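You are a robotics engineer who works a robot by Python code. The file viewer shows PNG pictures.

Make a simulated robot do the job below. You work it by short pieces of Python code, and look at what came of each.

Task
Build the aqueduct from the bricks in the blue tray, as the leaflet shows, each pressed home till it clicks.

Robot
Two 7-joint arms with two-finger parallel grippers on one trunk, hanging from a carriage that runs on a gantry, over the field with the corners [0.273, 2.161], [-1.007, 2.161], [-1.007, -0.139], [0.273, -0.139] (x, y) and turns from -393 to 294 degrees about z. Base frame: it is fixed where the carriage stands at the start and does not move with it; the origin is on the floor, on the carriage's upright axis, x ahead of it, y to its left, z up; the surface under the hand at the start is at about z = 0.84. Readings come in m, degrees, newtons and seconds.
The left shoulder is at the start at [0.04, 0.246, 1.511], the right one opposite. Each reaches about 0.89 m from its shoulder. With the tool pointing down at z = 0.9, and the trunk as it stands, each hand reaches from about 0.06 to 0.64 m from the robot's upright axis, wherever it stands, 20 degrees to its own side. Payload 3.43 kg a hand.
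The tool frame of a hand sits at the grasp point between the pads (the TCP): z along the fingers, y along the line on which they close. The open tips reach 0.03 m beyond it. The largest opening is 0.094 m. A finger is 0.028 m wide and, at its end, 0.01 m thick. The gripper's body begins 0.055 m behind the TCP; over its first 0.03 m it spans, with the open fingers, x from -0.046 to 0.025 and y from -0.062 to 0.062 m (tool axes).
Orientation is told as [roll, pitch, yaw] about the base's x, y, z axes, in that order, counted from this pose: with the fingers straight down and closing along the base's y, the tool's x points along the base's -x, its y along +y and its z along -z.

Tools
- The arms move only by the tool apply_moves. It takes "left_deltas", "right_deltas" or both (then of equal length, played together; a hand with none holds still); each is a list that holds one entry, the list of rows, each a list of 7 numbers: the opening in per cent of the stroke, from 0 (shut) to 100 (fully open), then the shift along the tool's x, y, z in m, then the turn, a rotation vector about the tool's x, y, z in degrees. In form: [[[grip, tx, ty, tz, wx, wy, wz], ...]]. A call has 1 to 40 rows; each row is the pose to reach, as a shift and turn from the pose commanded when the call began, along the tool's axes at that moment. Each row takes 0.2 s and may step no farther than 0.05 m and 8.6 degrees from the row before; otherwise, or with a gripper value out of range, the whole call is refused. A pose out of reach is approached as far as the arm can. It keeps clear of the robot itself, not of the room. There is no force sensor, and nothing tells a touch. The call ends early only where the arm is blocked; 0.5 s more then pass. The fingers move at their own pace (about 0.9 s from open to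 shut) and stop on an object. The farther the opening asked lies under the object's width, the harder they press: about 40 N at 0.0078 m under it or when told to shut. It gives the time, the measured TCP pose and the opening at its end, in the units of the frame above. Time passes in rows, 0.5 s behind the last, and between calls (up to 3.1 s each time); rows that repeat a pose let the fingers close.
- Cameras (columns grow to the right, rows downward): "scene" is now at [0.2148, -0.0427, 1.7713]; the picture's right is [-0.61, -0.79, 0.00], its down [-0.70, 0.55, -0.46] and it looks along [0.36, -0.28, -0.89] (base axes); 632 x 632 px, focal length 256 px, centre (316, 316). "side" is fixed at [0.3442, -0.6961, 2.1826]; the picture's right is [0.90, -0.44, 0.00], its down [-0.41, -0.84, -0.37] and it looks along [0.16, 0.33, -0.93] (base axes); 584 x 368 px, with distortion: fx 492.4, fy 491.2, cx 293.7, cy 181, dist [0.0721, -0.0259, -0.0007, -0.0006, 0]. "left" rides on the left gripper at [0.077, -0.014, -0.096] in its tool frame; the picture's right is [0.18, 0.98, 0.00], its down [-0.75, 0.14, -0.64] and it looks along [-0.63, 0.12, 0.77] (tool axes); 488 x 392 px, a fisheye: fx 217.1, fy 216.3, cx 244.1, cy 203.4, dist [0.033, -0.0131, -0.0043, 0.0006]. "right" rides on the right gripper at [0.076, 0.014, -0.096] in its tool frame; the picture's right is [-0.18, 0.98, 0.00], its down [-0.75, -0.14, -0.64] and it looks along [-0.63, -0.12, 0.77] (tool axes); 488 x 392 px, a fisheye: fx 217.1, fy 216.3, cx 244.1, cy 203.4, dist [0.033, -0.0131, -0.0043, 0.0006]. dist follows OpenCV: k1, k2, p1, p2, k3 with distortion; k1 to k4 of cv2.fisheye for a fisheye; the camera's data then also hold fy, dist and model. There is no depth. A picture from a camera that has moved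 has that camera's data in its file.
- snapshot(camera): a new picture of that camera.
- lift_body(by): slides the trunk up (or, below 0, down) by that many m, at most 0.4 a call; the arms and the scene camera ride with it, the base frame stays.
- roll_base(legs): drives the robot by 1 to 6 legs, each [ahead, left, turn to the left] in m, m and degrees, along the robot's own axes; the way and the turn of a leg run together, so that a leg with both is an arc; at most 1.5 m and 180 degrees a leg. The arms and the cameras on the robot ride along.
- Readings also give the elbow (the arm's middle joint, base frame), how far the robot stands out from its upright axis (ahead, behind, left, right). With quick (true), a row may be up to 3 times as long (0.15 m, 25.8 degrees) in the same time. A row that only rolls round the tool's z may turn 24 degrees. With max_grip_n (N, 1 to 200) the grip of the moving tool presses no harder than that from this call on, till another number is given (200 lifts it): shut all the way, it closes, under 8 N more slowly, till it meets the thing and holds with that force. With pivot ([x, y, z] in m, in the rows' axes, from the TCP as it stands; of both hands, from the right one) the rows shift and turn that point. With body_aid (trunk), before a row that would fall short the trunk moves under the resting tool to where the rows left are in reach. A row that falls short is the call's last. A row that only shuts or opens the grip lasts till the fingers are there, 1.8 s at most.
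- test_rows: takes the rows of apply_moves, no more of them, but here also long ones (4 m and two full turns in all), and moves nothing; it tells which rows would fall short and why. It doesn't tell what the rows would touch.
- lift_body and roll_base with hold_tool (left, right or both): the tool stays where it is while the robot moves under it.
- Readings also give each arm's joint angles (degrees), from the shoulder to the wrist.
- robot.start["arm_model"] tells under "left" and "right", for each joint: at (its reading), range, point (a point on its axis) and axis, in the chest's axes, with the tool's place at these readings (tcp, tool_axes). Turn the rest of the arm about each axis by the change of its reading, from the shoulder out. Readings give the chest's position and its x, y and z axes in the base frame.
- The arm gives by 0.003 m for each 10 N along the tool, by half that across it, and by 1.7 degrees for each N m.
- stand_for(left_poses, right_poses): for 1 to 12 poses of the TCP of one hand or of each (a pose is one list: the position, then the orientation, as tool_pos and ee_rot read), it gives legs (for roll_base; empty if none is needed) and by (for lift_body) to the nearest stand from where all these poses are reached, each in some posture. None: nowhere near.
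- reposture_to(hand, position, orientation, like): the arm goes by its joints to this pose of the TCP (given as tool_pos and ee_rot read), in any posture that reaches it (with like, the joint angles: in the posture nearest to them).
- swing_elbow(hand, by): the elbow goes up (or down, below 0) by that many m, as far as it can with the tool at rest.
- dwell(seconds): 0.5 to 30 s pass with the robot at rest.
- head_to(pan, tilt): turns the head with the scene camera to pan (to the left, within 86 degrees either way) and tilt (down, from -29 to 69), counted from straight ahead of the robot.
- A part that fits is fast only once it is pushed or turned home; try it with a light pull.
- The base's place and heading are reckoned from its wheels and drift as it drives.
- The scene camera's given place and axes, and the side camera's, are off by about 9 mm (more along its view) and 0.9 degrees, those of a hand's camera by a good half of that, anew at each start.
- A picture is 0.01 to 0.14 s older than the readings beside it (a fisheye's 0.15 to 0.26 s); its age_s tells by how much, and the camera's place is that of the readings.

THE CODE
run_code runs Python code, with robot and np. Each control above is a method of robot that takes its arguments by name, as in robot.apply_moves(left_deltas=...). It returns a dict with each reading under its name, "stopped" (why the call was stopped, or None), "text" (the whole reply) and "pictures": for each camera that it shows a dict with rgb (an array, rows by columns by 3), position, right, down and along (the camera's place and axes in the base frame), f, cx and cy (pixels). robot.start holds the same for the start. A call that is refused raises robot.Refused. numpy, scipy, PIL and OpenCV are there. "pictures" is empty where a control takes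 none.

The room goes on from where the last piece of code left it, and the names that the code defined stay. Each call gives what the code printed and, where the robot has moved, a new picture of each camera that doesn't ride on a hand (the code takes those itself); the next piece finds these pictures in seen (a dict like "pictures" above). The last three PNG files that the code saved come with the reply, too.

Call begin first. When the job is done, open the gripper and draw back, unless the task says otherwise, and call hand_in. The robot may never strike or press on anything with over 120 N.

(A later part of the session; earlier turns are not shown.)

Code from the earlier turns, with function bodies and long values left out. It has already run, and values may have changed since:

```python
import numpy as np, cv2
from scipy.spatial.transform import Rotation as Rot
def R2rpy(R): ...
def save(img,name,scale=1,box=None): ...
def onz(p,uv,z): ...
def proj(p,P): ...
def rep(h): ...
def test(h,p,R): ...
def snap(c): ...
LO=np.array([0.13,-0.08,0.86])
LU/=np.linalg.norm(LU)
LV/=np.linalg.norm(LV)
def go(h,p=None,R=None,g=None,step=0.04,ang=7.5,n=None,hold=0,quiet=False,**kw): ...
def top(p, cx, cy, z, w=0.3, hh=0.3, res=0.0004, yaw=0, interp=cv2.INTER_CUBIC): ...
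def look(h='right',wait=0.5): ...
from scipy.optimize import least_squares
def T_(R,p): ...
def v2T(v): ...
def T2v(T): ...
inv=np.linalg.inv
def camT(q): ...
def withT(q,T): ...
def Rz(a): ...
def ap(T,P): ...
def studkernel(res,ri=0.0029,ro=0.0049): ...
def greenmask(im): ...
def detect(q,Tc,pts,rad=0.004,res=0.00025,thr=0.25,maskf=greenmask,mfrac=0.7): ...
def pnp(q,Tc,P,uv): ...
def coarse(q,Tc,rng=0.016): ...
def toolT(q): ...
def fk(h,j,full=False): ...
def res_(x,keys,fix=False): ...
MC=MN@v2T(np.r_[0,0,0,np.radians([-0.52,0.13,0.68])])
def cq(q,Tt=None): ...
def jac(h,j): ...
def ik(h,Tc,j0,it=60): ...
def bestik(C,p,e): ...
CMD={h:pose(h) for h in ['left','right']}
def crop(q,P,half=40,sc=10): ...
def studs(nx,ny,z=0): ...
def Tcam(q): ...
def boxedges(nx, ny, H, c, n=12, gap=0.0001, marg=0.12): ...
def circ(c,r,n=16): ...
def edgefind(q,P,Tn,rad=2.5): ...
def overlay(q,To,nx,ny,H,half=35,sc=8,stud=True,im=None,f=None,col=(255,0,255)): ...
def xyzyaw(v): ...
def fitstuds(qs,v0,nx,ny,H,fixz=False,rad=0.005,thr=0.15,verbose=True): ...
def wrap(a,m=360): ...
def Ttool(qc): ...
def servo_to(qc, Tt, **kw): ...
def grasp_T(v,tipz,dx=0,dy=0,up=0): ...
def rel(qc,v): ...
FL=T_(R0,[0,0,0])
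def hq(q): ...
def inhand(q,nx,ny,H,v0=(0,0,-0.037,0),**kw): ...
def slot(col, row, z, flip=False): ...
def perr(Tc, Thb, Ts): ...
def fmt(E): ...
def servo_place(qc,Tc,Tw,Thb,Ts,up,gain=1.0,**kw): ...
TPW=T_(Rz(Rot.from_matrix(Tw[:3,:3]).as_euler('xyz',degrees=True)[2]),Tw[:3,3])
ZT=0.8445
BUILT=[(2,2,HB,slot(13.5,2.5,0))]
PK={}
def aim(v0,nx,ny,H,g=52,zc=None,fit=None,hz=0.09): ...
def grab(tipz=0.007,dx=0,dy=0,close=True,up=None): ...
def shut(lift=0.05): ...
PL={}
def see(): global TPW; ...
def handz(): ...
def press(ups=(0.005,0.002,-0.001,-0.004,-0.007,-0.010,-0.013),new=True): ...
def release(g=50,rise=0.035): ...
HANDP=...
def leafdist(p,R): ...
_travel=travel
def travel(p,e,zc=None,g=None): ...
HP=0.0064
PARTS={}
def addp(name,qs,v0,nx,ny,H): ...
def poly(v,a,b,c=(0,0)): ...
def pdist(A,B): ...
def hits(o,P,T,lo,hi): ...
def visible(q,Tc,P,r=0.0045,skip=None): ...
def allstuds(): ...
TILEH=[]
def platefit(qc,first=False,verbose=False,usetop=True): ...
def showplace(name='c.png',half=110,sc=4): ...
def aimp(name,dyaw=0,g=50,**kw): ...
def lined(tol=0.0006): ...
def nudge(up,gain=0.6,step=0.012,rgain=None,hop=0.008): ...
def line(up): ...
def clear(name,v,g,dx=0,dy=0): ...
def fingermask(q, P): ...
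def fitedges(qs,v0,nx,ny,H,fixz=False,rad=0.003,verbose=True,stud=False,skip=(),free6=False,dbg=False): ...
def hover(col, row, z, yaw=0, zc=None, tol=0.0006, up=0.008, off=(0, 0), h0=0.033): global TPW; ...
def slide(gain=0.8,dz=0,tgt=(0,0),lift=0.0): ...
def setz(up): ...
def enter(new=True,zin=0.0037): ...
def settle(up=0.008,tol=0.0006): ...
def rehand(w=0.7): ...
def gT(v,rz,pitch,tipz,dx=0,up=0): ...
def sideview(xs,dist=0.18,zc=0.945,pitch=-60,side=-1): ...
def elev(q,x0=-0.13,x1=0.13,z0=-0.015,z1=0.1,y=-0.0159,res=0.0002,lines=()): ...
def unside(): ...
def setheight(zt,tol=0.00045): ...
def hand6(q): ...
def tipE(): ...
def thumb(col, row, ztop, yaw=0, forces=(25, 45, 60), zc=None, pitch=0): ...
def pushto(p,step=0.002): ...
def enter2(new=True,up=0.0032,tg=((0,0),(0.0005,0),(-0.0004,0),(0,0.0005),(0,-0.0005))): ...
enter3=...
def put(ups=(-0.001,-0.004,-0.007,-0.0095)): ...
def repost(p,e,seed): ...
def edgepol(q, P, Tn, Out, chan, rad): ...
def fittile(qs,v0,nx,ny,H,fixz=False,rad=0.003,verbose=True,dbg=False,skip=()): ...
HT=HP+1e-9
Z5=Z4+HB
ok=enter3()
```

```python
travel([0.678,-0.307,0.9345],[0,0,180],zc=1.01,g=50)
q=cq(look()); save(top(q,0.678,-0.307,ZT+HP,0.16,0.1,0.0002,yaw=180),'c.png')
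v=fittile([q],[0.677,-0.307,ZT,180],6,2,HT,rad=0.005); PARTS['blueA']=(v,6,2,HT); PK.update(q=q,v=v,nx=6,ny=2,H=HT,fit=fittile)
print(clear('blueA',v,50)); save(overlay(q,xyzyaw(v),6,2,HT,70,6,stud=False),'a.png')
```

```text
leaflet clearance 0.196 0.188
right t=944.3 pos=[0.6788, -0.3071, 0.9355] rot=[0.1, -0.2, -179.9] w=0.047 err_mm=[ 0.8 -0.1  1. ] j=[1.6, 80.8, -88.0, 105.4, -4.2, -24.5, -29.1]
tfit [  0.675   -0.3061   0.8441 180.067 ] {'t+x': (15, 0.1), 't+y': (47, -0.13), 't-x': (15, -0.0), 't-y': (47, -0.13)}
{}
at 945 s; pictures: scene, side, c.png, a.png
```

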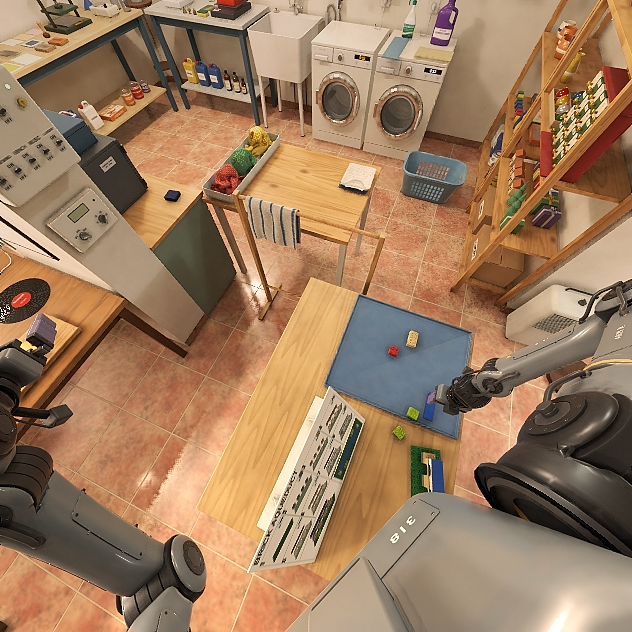

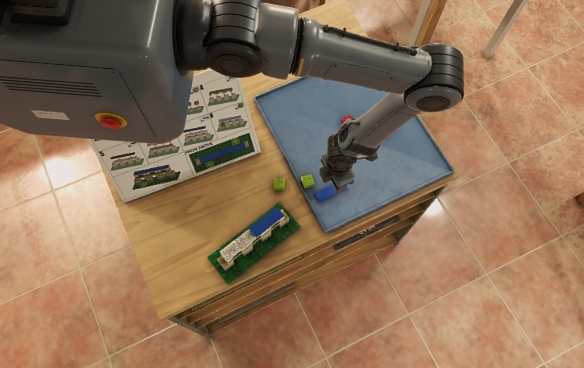

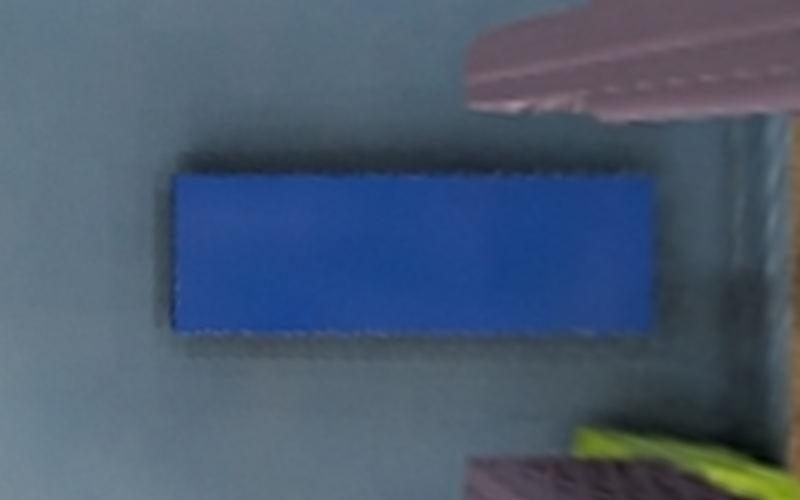

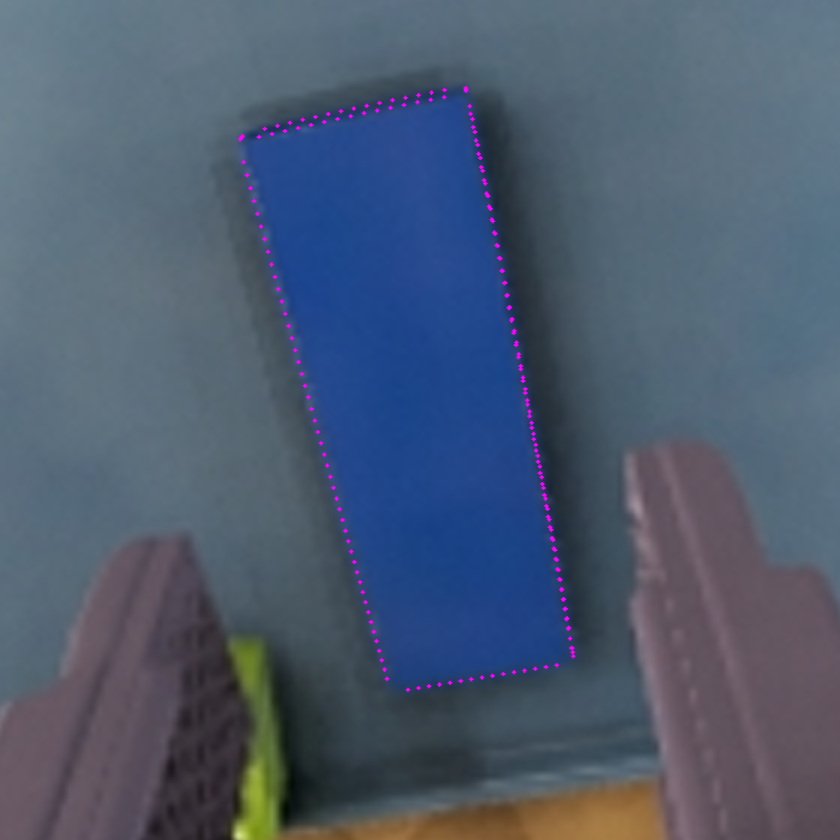

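```python
_platefit=platefit
def platefit(qc,first=False,verbose=False,usetop=True):
    Tc,Tw=_platefit(qc,first,verbose and False,usetop); tiles=[b for b in BUILT if b[2] in TILEH]
    P,UV=qc['det'],qc['uv']; ne=0; med=0
    if tiles and USEEDGE[0]:
        for it,rp in enumerate((3,1.5)):
            q=withT(qc,Tc); obs=[]
            for nx,ny,H,T in tiles:
                for Pe,Tn,nm in boxedges(nx,ny,H,[0,0,1]):
                    if nm[2]!='y': continue
                    out=T[:3,:3]@[0,1 if nm[1]=='+' else -1,0]; Pw=ap(T,Pe); vis=fingermask(q,Pw)
                    if 0.02<qc['w']<0.034: vis&=~hits(Tc[:3,3],Pw,Tc@inv(FL@MC)@PK['Thb'],[-PK['nx']*0.008-0.002,-0.018,0],[PK['nx']*0.008+0.002,0.018,PK['H']+0.003])
                    if not vis.any(): continue
                    uv,n,ok,gm=edgepol(q,Pw[vis],(Tn@T[:3,:3].T)[vis],out,(0,-0.5,1),rp); obs.append((Pw[vis][ok],uv[ok],n[ok]))
            if not obs: break
            Pe,uv,n=[np.concatenate([o[i] for o in obs]) for i in range(3)]; ne=len(Pe)
            f=lambda v:np.r_[(proj(withT(qc,Tc@v2T(v)),P)-UV).ravel(),((proj(withT(qc,Tc@v2T(v)),Pe)-uv)*n).sum(1)*0.25]
            s=least_squares(f,np.zeros(6),loss='soft_l1',f_scale=0.3,x_scale=[1e-3]*3+[1e-2]*3); Tc=Tc@v2T(s.x); med=np.median(np.abs(s.fun[2*len(P):]))*4 if ne else 0
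    Tw=Tcam(qc)@inv(Tc)
    if verbose: print('plate n',len(P),'edges',ne,round(med,2),np.round(Tw[:3,3],4),np.round(Rot.from_matrix(Tw[:3,:3]).as_euler('xyz',degrees=True),2))
    return Tc,Tw
USEEDGE=[True]
grab(tipz=0.001,close=False); setheight(0.0306,0.0006); PK['pre0']=PK['pre'].copy(); shut(); del PARTS['blueA']
PK['Thb']=xyzyaw([PK['pre'][0,3],-0.0002,PK['pre'][2,3]-0.0003,-0.25])
hover(4.5,2.5,Z5,yaw=180,zc=1.012,h0=0.022,off=(1,0))
v0=np.r_[PK['Thb'][:3,3],-0.25]
fittile([hq(PL['q'])],v0,6,2,HT); fittile([hq(PL['q'])],v0,6,2,HT,fixz=True)
USEEDGE[0]=False; print('studs only',fmt(perr(platefit(PL['qc'])[0],PK['Thb'],PL['Ts']))); USEEDGE[0]=True
save(overlay(hq(PL['q']),PK['Thb'],6,2,HT,85,6,stud=False),'d.png')
```

```text
tfit [  0.6757  -0.3057   0.8443 180.1545] {'t+x': (15, 0.12), 't+y': (47, -0.12), 't-x': (15, 0.0), 't-y': (47, -0.13)}
hover (array([-0.3,  0.1, 45.7]), array([ 0.03,  0.3 , -0.08]))
tfit [  0.6753  -0.3056   0.8453 180.2834] {'t+y': (47, 0.01), 't-x': (15, -0.0), 't-y': (47, -0.01)}
down (array([ 0.8, -0.2, 29.6]), array([-0.01,  0.29, -0.17]))
tfit [  0.6755  -0.3055   0.8458 180.1729] {'t+y': (47, 0.01), 't-x': (15, 0.0), 't-y': (47, 0.0)}
down2 (array([ 0.5, -0. , 30.4]), array([-0.26, -0.37, -0.09]))
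(array([ 0.6, -0. , 30.4]), array([-0.26, -0.37, -0.17]))
width 0.0304
tfit [-0.0007 -0.0009 -0.0314  0.1134] {'t+x': (13, -0.02), 't+y': (12, 0.2), 't-x': (12, -0.03), 't-y': (26, 0.07)}
tfit [-0.0009 -0.0007 -0.0304  0.1948] {'t+y': (13, 0.48), 't-x': (12, -0.01), 't-y': (28, 0.14)}
pre xyz_mm=[ -0.79   0.17 -30.4 ] rpy=[0.26 0.37 0.17] w 0.0304
leaflet clearance 0.197 0.224
right t=955.5 pos=[0.3631, -0.3569, 0.9833] rot=[-0.2, -0.1, -166.5] w=0.0304 err_mm=[2.  1.  0.5] j=[-19.7, 48.7, -109.0, 112.5, 62.8, -51.9, -85.9]
plate n 17 edges 31 0.12 [ 0.4127 -0.3458  0.8509] [-0.44  0.13 12.97]
xyz_mm=[ 0.21 -0.32 22.42] rpy=[-0.6   0.02  0.23]
xyz_mm=[-0.73  0.01 17.34] rpy=[ 0.38 -1.    0.08]
xyz_mm=[-0.26  0.88 10.02] rpy=[ 0.45 -0.65  0.07]
xyz_mm=[4.06 2.19 9.33] rpy=[-0.75  1.97 -0.36] 17
xyz_mm=[-0.63 -0.52  6.66] rpy=[ 0.25 -0.5   0.09] 17
xyz_mm=[ 0.48 -0.74  9.12] rpy=[ 0.21 -0.56  0.11] 17
xyz_mm=[1.29 3.46 7.88] rpy=[-1.99  1.05  0.1 ] 17
xyz_mm=[ 0.24 -2.19  7.5 ] rpy=[ 0.87 -0.26 -0.3 ] 17
final xyz_mm=[ 0.84 -2.19  7.5 ] rpy=[ 0.87 -0.26 -0.3 ]
tfit [-0.0031  0.0015 -0.0229 -0.6217] {'t+y': (15, 0.01), 't-x': (14, 0.04), 't-y': (25, -0.0)}
tfit [-0.0015 -0.0005 -0.0307 -0.7487] {'t+x': (8, -0.17), 't+y': (12, -0.62), 't-x': (14, -0.15), 't-y': (23, -0.14)}
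studs only xyz_mm=[ 1.63 -2.24  7.48] rpy=[ 0.9   0.23 -0.25]
at 969 s; pictures: scene, side, b.png, c.png, d.png
```

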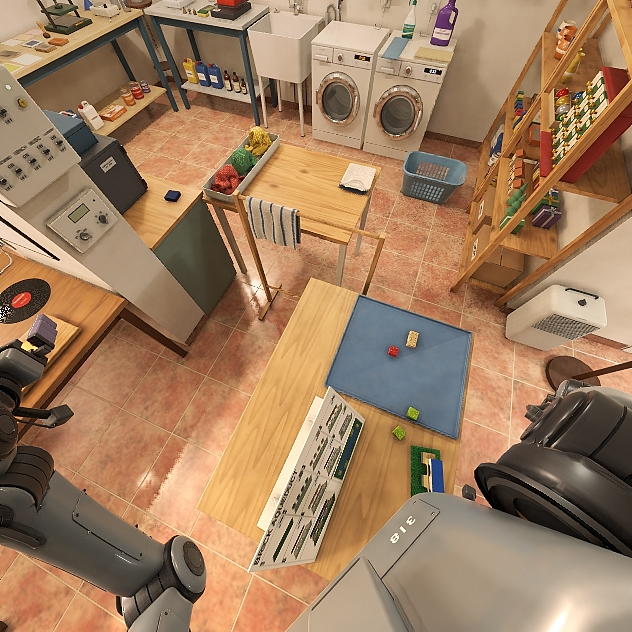

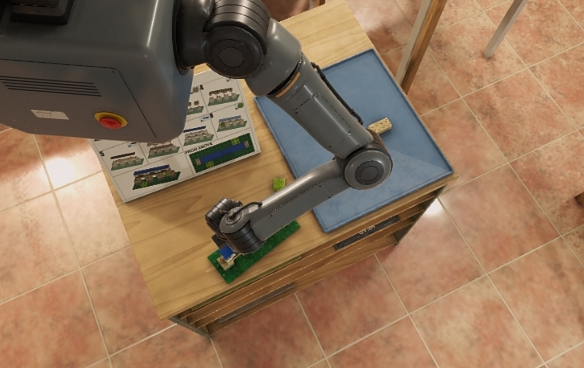

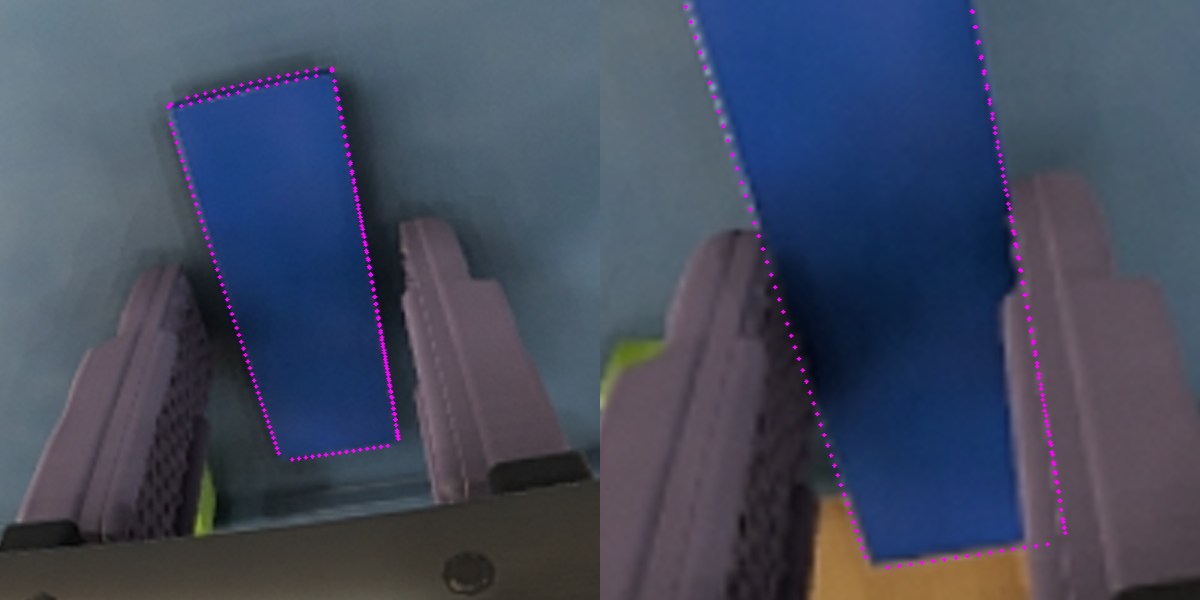

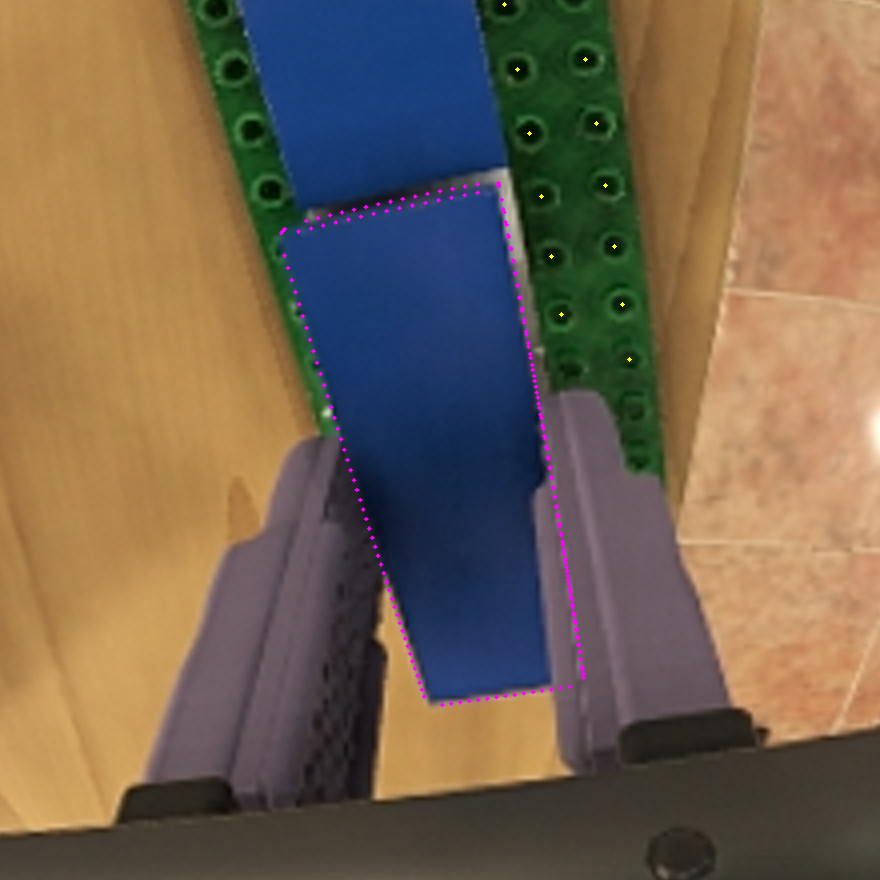

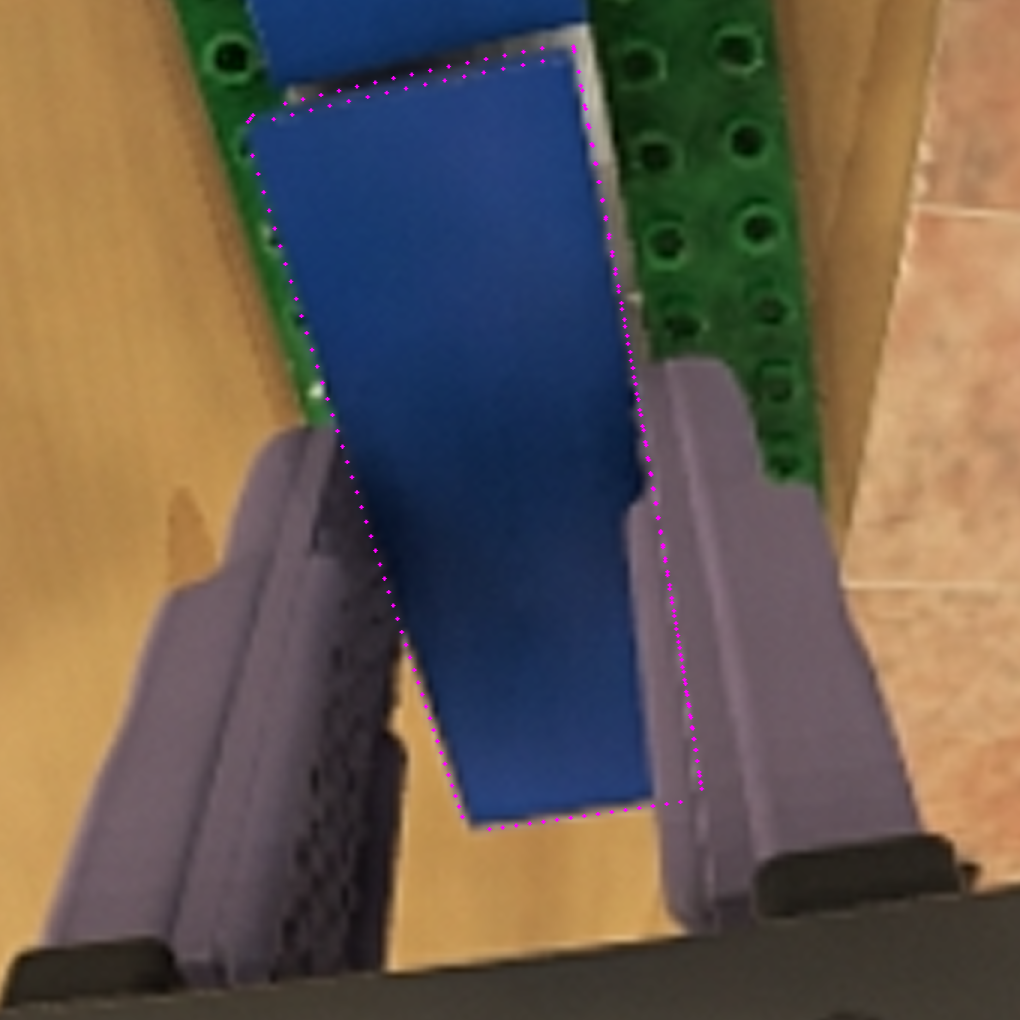

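```python
def visible(q,Tc,P,r=0.0036,skip=None):
    o=Tc[:3,3]; ok=np.ones(len(P),bool); Th=Tc@inv(FL@MC); w=q['w']/2
    boxes=[(T,[-nx*0.008,-ny*0.008,0],[nx*0.008,ny*0.008,H+(0 if H in TILEH else 0.001)]) for nx,ny,H,T in BUILT]
    for s in(-1,1):
        y=sorted([s*(w-0.0005),s*(w+0.011)]); boxes.append((Th,[-0.015,y[0],-0.030],[0.015,y[1],0.06]))
        y=sorted([s*(w-0.001),s*(w+0.018)]); boxes.append((Th,[-0.017,y[0],-0.012],[0.017,y[1],0.06]))
    boxes.append((Th,[-0.027,-0.07,0.053],[0.05,0.07,0.2]))
    if q['w']<0.034 and q['w']>0.02: boxes.append((Th@PK['Thb'],[-PK['nx']*0.008,-0.016,0],[PK['nx']*0.008,0.016,PK['H']+(0 if PK['H'] in TILEH else 0.003)]))
    for off in [(0,0),(r,0),(-r,0),(0,r),(0,-r)]:
        Pp=P+[*off,0]
        for T,lo,hi in boxes: ok&=~hits(o,Pp,T,lo,hi)
        uv=proj(withT(q,Tc),Pp); ok&=(uv[:,1]>1)&(np.hypot(uv[:,0]-244,uv[:,1]-200)<238)
    return ok
LEVEL=[np.array([-0.12,-0.15])]
def platefit(qc,first=False,verbose=False,usetop=True):
    Tc=inv(TPW)@Tcam(qc); A=allstuds(); tiles=[b for b in BUILT if b[2] in TILEH]
    for it in range(4):
        vis=visible(qc,Tc,A); P=[];UV=[]
        for z in np.unique(np.round(A[vis,2],4)):
            S_=A[vis&(np.abs(A[:,2]-z)<2e-4)]
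            d=detect(qc,Tc,S_,rad=0.005 if it==0 else 0.002,maskf=greenmask if abs(z)<1e-4 else None,mfrac=0.5,thr=0.2)
            P.append(S_[d[:,0].astype(int)]); UV.append(d[:,1:3])
        P=np.vstack(P);UV=np.vstack(UV)
        if it==3:
            good=np.linalg.norm(proj(withT(qc,Tc),P)-UV,axis=1)<0.7; P,UV=P[good],UV[good]
        obs=[(np.zeros((0,3)),np.zeros((0,2)),np.zeros((0,2)))]; q=withT(qc,Tc)
        if it>0 and USEEDGE[0]:
            for nx,ny,H,T in tiles:
                for Pe,Tn,nm in boxedges(nx,ny,H,[0,0,1]):
                    if nm[2]!='y': continue
                    out=T[:3,:3]@[0,1 if nm[1]=='+' else -1,0]; Pw=ap(T,Pe); vs_=fingermask(q,Pw)
                    if 0.02<qc['w']<0.034: vs_&=~hits(Tc[:3,3],Pw,Tc@inv(FL@MC)@PK['Thb'],[-PK['nx']*0.008-0.002,-0.018,0],[PK['nx']*0.008+0.002,0.018,PK['H']+0.003])
                    if not vs_.any(): continue
                    uv,n,ok,gm=edgepol(q,Pw[vs_],(Tn@T[:3,:3].T)[vs_],out,(0,-0.5,1),2.5 if it==1 else 1.5); obs.append((Pw[vs_][ok],uv[ok],n[ok]))
        Pe,uv,n=[np.concatenate([o[i] for o in obs]) for i in range(3)]
        def f(v):
            T=Tc@v2T(v); Rw=(Tcam(qc)@inv(T))[:3,:3]; tilt=np.degrees([Rw[2,1],-Rw[2,0]])
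            return np.r_[(proj(withT(qc,T),P)-UV).ravel(),((proj(withT(qc,T),Pe)-uv)*n).sum(1)*0.25,(tilt-LEVEL[0])*0.7]
        s=least_squares(f,np.zeros(6),loss='soft_l1',f_scale=0.3,x_scale=[1e-3]*3+[1e-2]*3); Tc=Tc@v2T(s.x)
    Tw=Tcam(qc)@inv(Tc); qc['det']=P; qc['uv']=UV
    if verbose: print('plate n',len(P),'edges',len(Pe),'rms',np.round(np.sqrt((s.fun[:2*len(P)]**2).mean()),2),np.round(Tw[:3,3],4),np.round(Rot.from_matrix(Tw[:3,:3]).as_euler('xyz',degrees=True),2))
    return Tc,Tw
Tc,Tw=platefit(PL['qc'],verbose=True); print(fmt(perr(Tc,PK['Thb'],PL['Ts'])),R2rpy(CMD['right'][1]),PL['q']['tr'])
PL.update(Tc=Tc,Tw=Tw,E=perr(Tc,PK['Thb'],PL['Ts']))
Ts0=PL['Ts']; PL['Ts']=Ts0@T_(np.eye(3),[0.001,0,0]); PL['E']=perr(Tc,PK['Thb'],PL['Ts'])
nudge(0.009,0.8,rgain=0.8); E=see(); print(fmt(E))
settle(0.008); PL['Ts']=Ts0; PL['E']=perr(PL['Tc'],PK['Thb'],Ts0); print('final',fmt(PL['E']))
qq=withT(PL['q'],PL['Tc']); im,f=crop(hq(PL['q']),ap(PK['Thb'],[-0.045,0,HP]),55,9)
overlay(hq(PL['q']),PK['Thb'],6,2,HT,im=im,f=f,stud=False); overlay(qq,BUILT[-1][3],6,2,HT,im=im,f=f,stud=False,col=(255,255,0)); save(im,'d.png')
```

```text
plate n 23 edges 55 rms 0.11 [ 0.4126 -0.3467  0.8512] [-0.27 -0.13 13.09]
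xyz_mm=[ 1.2  -2.11  7.53] rpy=[ 0.82 -0.05 -0.26] [   1.14186207    0.12156444 -166.80959142] [   1.1    0.1 -166.9]
xyz_mm=[-1.1   0.14  8.48] rpy=[ 0.45 -0.36  0.29]
xyz_mm=[-1.34  0.58  8.05] rpy=[ 0.57 -0.19 -0.22] 17
xyz_mm=[-0.21 -0.1   7.87] rpy=[ 0.13 -0.59 -0.19] 17
xyz_mm=[ 0.33 -0.02  7.72] rpy=[-0.   -0.03  0.2 ] 17
final xyz_mm=[ 1.33 -0.02  7.72] rpy=[-0.   -0.03  0.2 ]
at 976 s; pictures: scene, side, c.png, d.png
```

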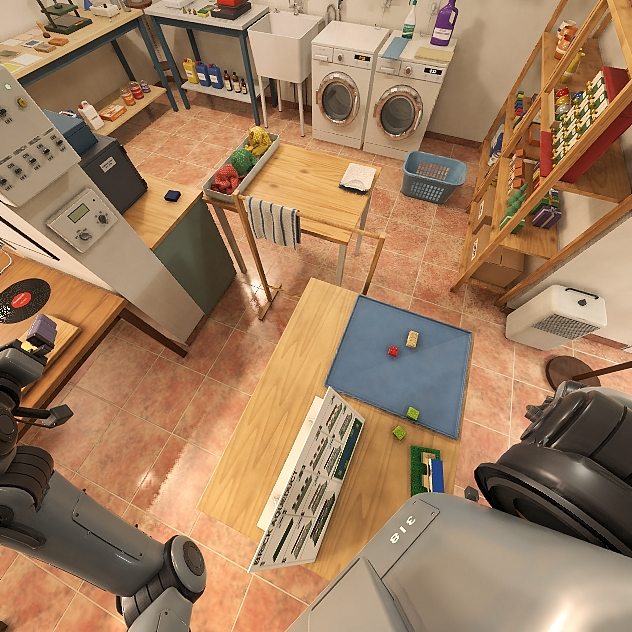

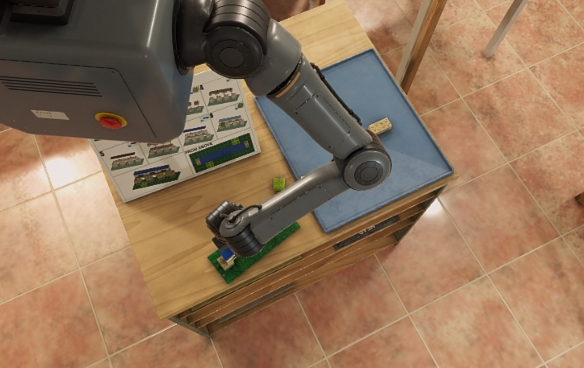

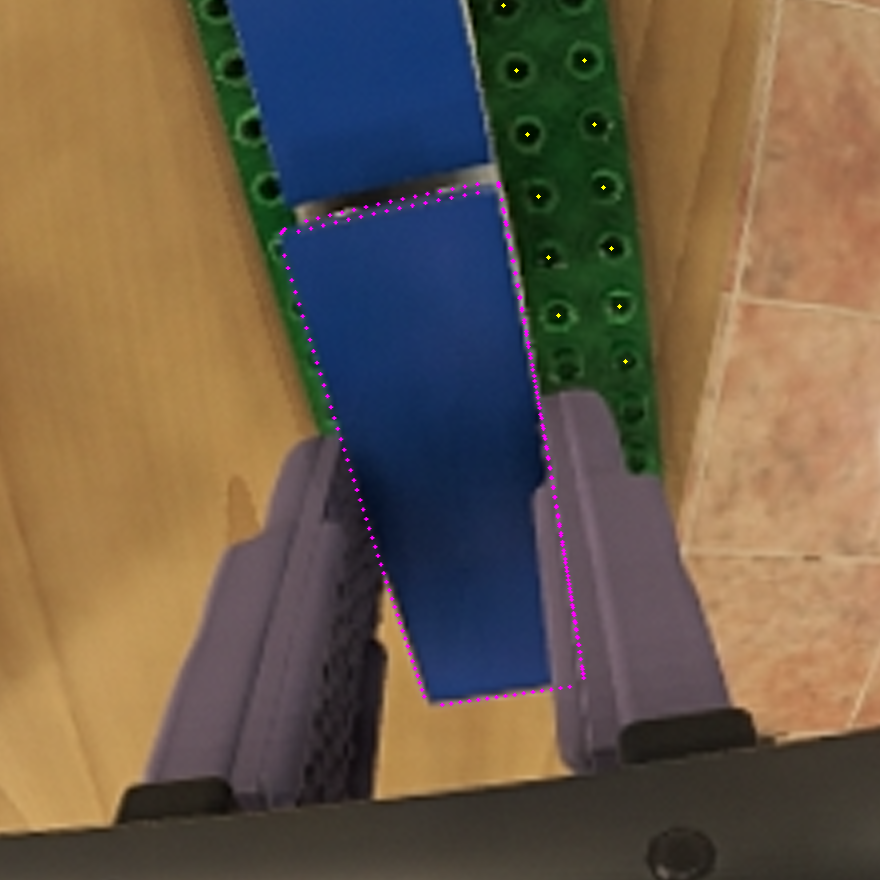

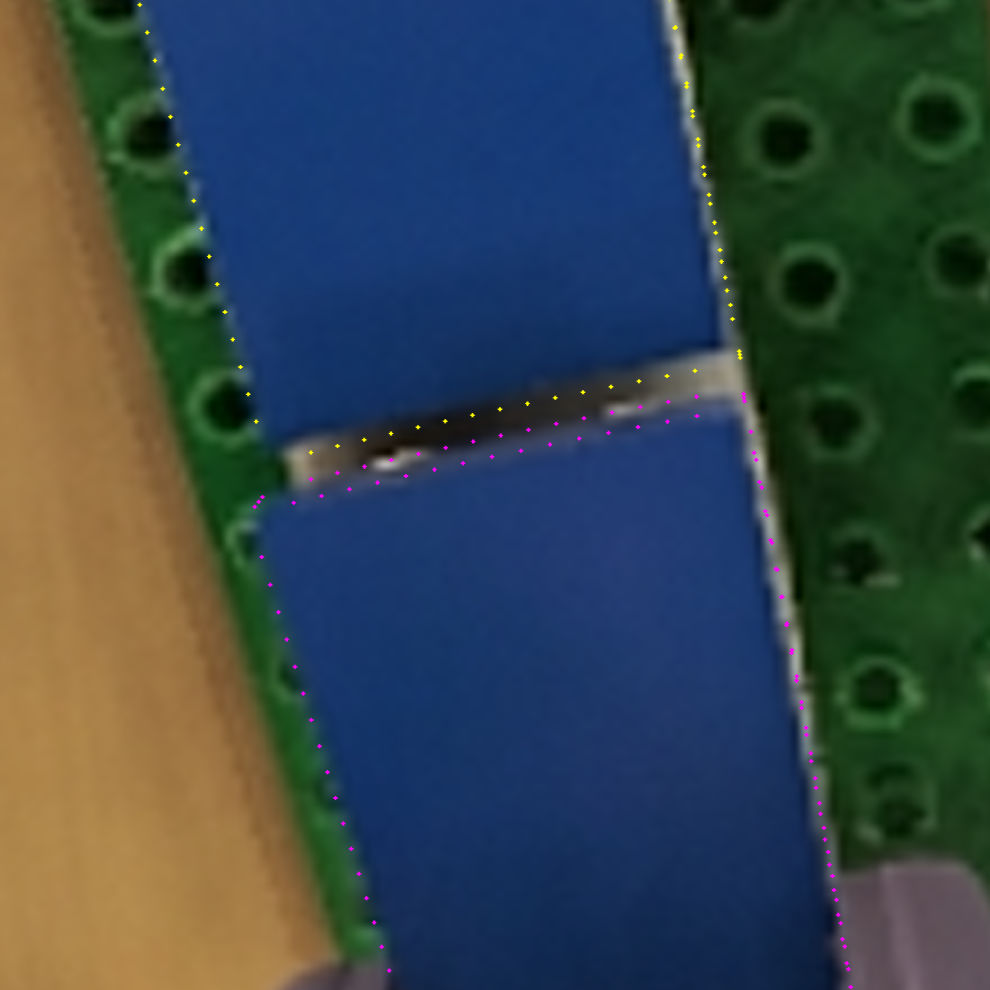

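```python
def endgap():
    T=BUILT[-1][3]; q=withT(PL['q'],PL['Tc'])
    Pe,Tn,nm=[e for e in boxedges(6,2,HT,[0,0,1]) if e[2]=='t-x'][0]; Pw=ap(T,Pe)
    uv,n,ok,gm=edgepol(q,Pw,Tn@T[:3,:3].T,T[:3,:3]@[-1,0,0],(0,-1,1),2.5)
    X=onz(q,uv[ok],Pw[0,2]); return np.median(X[:,0]-Pw[0,0])
print(endgap())
PL['p0']=CMD['right'][0].copy(); PL['z0']=PL['E'][2,3]
E=setz(0.0055); E=setz(0.0032); zt=E[2,3]; print('edge bias',endgap())
for i in range(5):
    b=min(max(endgap()-0.0002,0),0.001)
    E=slide(0.7,tgt=(-b,0),lift=0.001); line(0.0032); print('bias',round(b*1000,2))
    if E[2,3]<zt-0.00035 or np.abs(E[:2,3]-[-b,0]).max()<0.0002: break
E=setz(0.0)
qq=withT(PL['q'],PL['Tc']); im,f=crop(hq(PL['q']),ap(PK['Thb'],[-0.045,0,HP]),55,9)
overlay(hq(PL['q']),PK['Thb'],6,2,HT,im=im,f=f,stud=False); overlay(qq,BUILT[-1][3],6,2,HT,im=im,f=f,stud=False,col=(255,255,0)); save(im,'d.png')
```

```text
0.0008392789602960186
cmd   5.5 F~   0N xyz_mm=[1.35 0.08 5.58] rpy=[ 0.05 -0.01  0.13]
cmd   3.2 F~   5N xyz_mm=[ 0.92 -0.76  4.77] rpy=[-0.07 -0.01  0.05]
edge bias 0.0007486370388638565
cmd   3.2 F~   1N xyz_mm=[-0.38 -0.15  3.6 ] rpy=[ 0.07 -0.06 -0.02]
bias 0.55
cmd   0.0 F~  11N xyz_mm=[-0.41 -0.16  3.17] rpy=[ 0.06 -0.28 -0.04]
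at 981 s; pictures: scene, side, d.png
```

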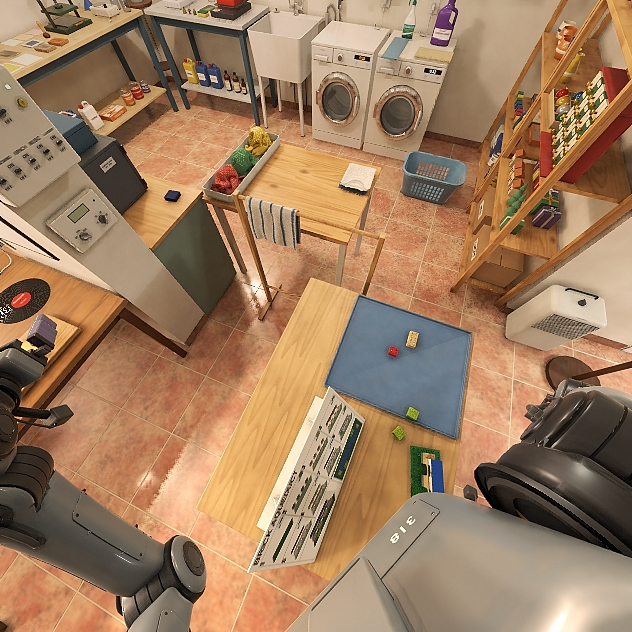

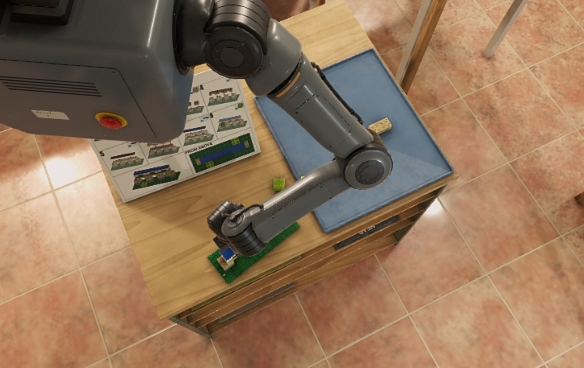

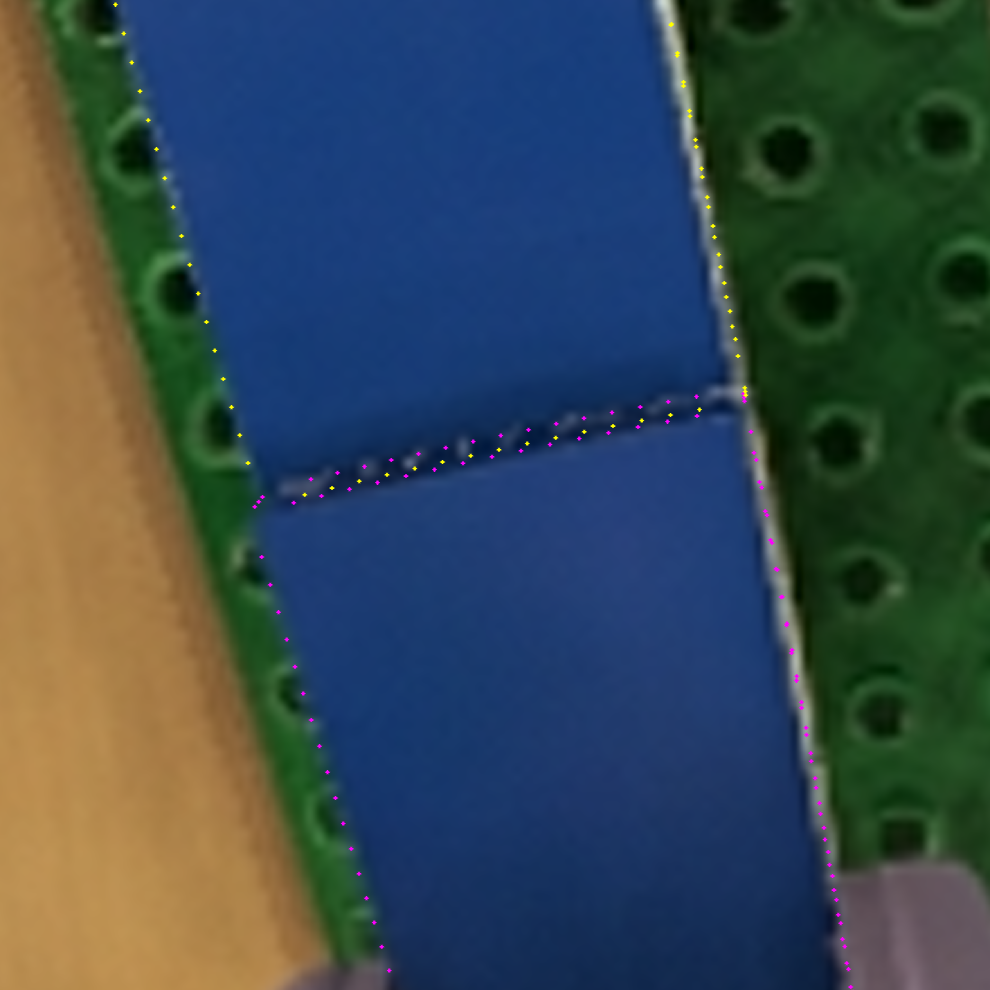

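```python
for up in (-0.003,-0.0055): E=setz(up)
try: release()
except Exception as ex: print('release check failed',repr(ex))
print(len(BUILT),rep('right'))
if len(BUILT)<18: BUILT.append((6,2,HT,PL['Ts']))
thumb(4.5,2.5,Z5+HP,180,(20,30,40,50,60))
```

```text
cmd  -3.0 F~  19N xyz_mm=[-0.49 -0.25  2.71] rpy=[ 0.01 -0.29 -0.08]
cmd  -5.5 F~  28N xyz_mm=[-0.86 -0.26  2.95] rpy=[-0.01 -0.47 -0.08]
plate n 36 edges 63 rms 0.15 [ 0.4119 -0.3461  0.8518] [-0.1   0.05 13.12]
tfit [0.0011 0.0004 0.0018 0.5991] {'t+x': (15, 0.17), 't+y': (47, -0.5), 't-x': (14, 0.2), 't-y': (38, -0.66)}
tfit [ 0.0016 -0.      0.      1.2978] {'t+x': (15, -0.41), 't+y': (33, -0.54), 't-x': (15, -0.21), 't-y': (42, -0.39)}
18 right t=986.6 pos=[0.3645, -0.3565, 0.9987] rot=[-0.1, 0.6, -166.7] w=0.0465 err_mm=[0.6 0.1 0.6] j=[-20.3, 48.7, -110.7, 114.9, 69.6, -51.9, -91.6]
leaflet clearance 0.221 0.221
right t=988.8 pos=[0.3657, -0.3577, 0.9801] rot=[0.0, 0.2, -167.0] w=0.0001 err_mm=[-0.2 -1.1  0.3] j=[-19.1, 48.9, -109.4, 112.3, 62.7, -52.0, -84.9]
tip at [ 1.1  -0.02  3.54]
F~ 14 tip [ 0.33 -0.16  1.75]
F~ 25 tip [ 0.49 -0.16  1.46]
F~ 31 tip [ 0.24 -0.33  0.41]
F~ 33 tip [ 0.15 -0.16 -2.07]
F~ 43 tip [ 0.18 -0.19 -1.97]
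F~ 53 tip [ 0.19 -0.19 -2.1 ]
at 1000 s; pictures: scene, side, d.png
```

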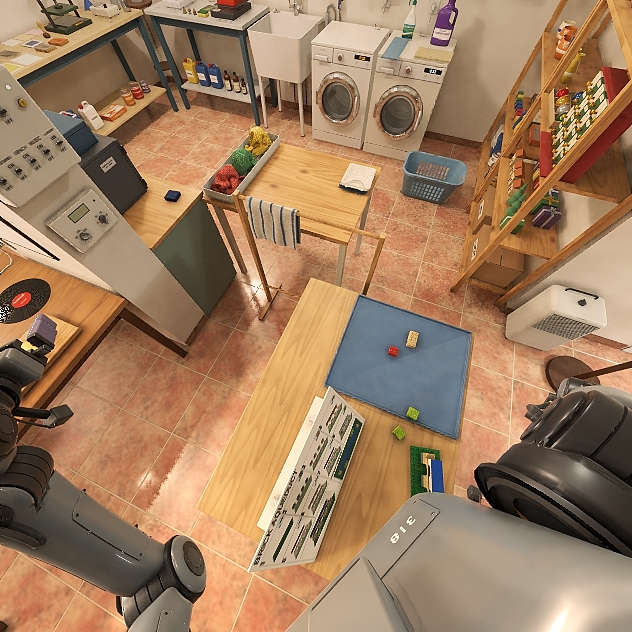

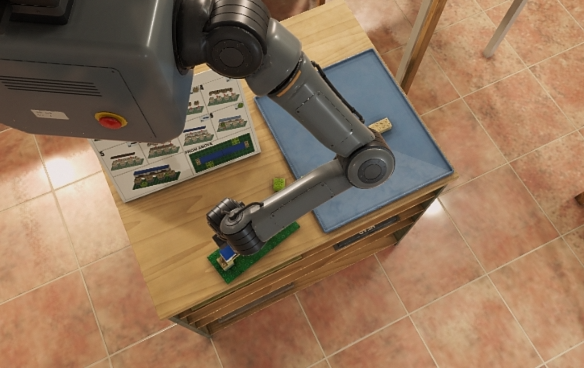

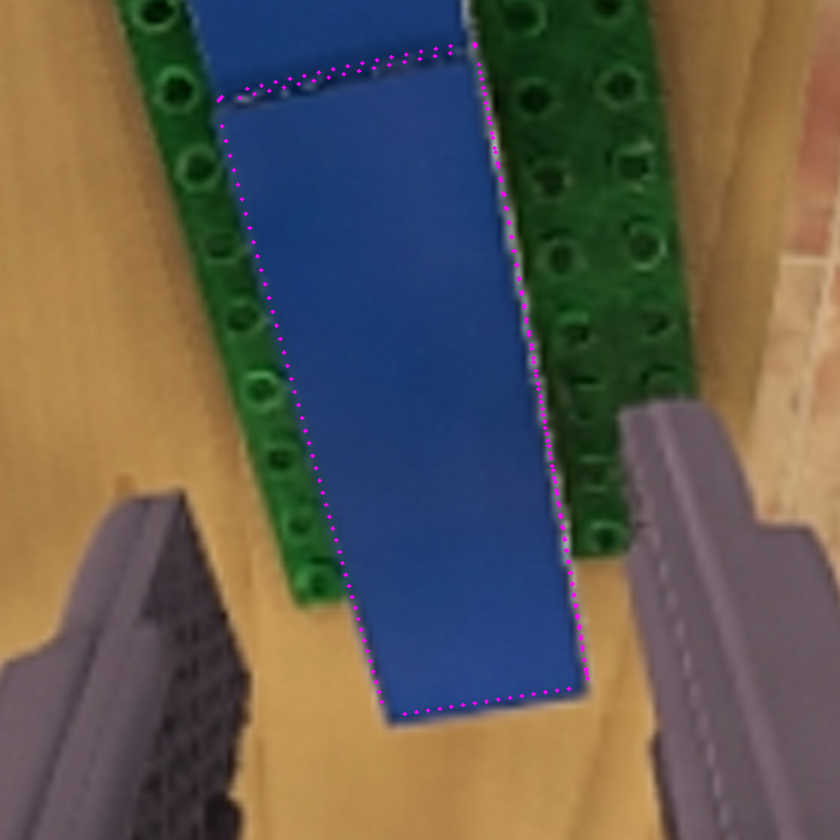

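```python
import inspect
print(PARTS); print(np.round(MC,4)); print(FL); print(np.round(TPW,4)); print(CMD['right'][0],R2rpy(CMD['right'][1]))
```

```text
{'lime1': (array([ 0.62696058, -0.25214849,  0.84723941, -9.63959753]), 2, 2, 0.0192), 'red': (array([ 0.82573649, -0.13107382,  0.8432021 , -0.22614178]), 2, 2, 0.0192), 'plain': (array([ 0.90362664, -0.18935482,  0.84449794, -0.19441089]), 4, 2, 0.0192), 'lime2': (array([ 0.54654663, -0.22427709,  0.84217386, 60.39792606]), 2, 2, 0.0192)}
[[-0.1913 -0.7459 -0.638   0.0735]
 [ 0.9815 -0.1514 -0.1172  0.0173]
 [-0.0092 -0.6486  0.7611 -0.0987]
 [ 0.      0.      0.      1.    ]]
[[-1.  0.  0.  0.]
 [ 0.  1.  0.  0.]
 [ 0.  0. -1.  0.]
 [ 0.  0.  0.  1.]]
[[ 0.9745 -0.2245  0.      0.4127]
 [ 0.2245  0.9745  0.     -0.3458]
 [ 0.      0.      1.      0.8514]
 [ 0.      0.      0.      1.    ]]
[ 0.36487011 -0.35657955  0.97951629] [   0.            0.         -167.02836059]
at 1000 s; pictures: none, as the robot has not moved
```

```python
import os
go('right',CMD['right'][0]+[0,0,0.05],step=0.015)
q=look(); save(q['rgb'],'a.png',2)
s=snap('scene'); save(s['rgb'],'b.png',1.6)
print(sorted([f for f in os.listdir('.') if f.endswith('.png')]))
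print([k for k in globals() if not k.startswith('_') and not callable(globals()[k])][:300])
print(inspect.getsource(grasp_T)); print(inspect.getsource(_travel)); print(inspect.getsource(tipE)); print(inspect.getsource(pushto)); print(HANDP.shape, LO,LU,LV)
```

```text
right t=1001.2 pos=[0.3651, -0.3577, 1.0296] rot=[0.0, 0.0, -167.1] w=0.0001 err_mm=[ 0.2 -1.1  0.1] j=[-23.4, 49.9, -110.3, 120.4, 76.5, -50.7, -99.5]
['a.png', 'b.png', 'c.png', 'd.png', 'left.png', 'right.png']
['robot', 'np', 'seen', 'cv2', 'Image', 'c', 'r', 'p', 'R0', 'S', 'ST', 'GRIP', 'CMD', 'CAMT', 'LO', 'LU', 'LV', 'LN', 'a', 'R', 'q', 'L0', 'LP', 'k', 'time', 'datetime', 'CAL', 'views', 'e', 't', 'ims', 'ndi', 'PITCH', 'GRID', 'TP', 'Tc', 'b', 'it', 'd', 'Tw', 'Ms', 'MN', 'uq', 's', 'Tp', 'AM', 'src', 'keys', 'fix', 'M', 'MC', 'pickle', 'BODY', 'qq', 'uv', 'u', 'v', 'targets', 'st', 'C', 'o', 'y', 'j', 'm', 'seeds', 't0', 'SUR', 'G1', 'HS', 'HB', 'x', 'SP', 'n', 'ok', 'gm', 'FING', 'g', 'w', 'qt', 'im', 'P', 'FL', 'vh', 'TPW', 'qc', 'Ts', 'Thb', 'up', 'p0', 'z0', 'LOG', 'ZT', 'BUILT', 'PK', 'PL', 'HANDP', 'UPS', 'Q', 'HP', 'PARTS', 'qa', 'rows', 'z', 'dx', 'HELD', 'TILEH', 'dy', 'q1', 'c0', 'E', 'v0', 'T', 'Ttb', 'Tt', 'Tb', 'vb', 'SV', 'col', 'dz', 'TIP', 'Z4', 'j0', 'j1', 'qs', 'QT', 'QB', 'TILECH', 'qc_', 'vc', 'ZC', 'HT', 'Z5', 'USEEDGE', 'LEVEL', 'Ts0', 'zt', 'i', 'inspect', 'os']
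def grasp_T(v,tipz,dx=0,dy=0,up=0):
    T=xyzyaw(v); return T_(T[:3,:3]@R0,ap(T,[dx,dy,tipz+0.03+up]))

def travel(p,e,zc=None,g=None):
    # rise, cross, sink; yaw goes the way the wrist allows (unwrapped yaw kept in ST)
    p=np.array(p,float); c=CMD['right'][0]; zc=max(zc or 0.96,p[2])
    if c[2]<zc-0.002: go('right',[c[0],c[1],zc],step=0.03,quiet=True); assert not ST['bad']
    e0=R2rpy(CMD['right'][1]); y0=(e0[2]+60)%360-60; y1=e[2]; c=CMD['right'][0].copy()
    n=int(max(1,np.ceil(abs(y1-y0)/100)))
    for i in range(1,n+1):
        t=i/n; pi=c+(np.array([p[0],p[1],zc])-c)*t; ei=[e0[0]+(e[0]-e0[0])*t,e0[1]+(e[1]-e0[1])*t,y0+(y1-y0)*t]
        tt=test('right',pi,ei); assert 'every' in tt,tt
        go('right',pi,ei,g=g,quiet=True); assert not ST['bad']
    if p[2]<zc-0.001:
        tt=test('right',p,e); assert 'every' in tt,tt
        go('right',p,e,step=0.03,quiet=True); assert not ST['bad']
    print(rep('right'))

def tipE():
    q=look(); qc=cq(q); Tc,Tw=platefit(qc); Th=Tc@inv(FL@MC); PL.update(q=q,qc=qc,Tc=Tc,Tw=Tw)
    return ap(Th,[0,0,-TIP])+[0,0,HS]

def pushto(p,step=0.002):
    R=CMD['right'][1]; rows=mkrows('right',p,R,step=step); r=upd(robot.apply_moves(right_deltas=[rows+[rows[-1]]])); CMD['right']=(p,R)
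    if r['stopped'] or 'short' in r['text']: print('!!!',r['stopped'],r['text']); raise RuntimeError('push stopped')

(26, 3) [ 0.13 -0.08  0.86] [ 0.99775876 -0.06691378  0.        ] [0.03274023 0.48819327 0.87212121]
at 1002 s; pictures: scene, side, a.png, b.png
```

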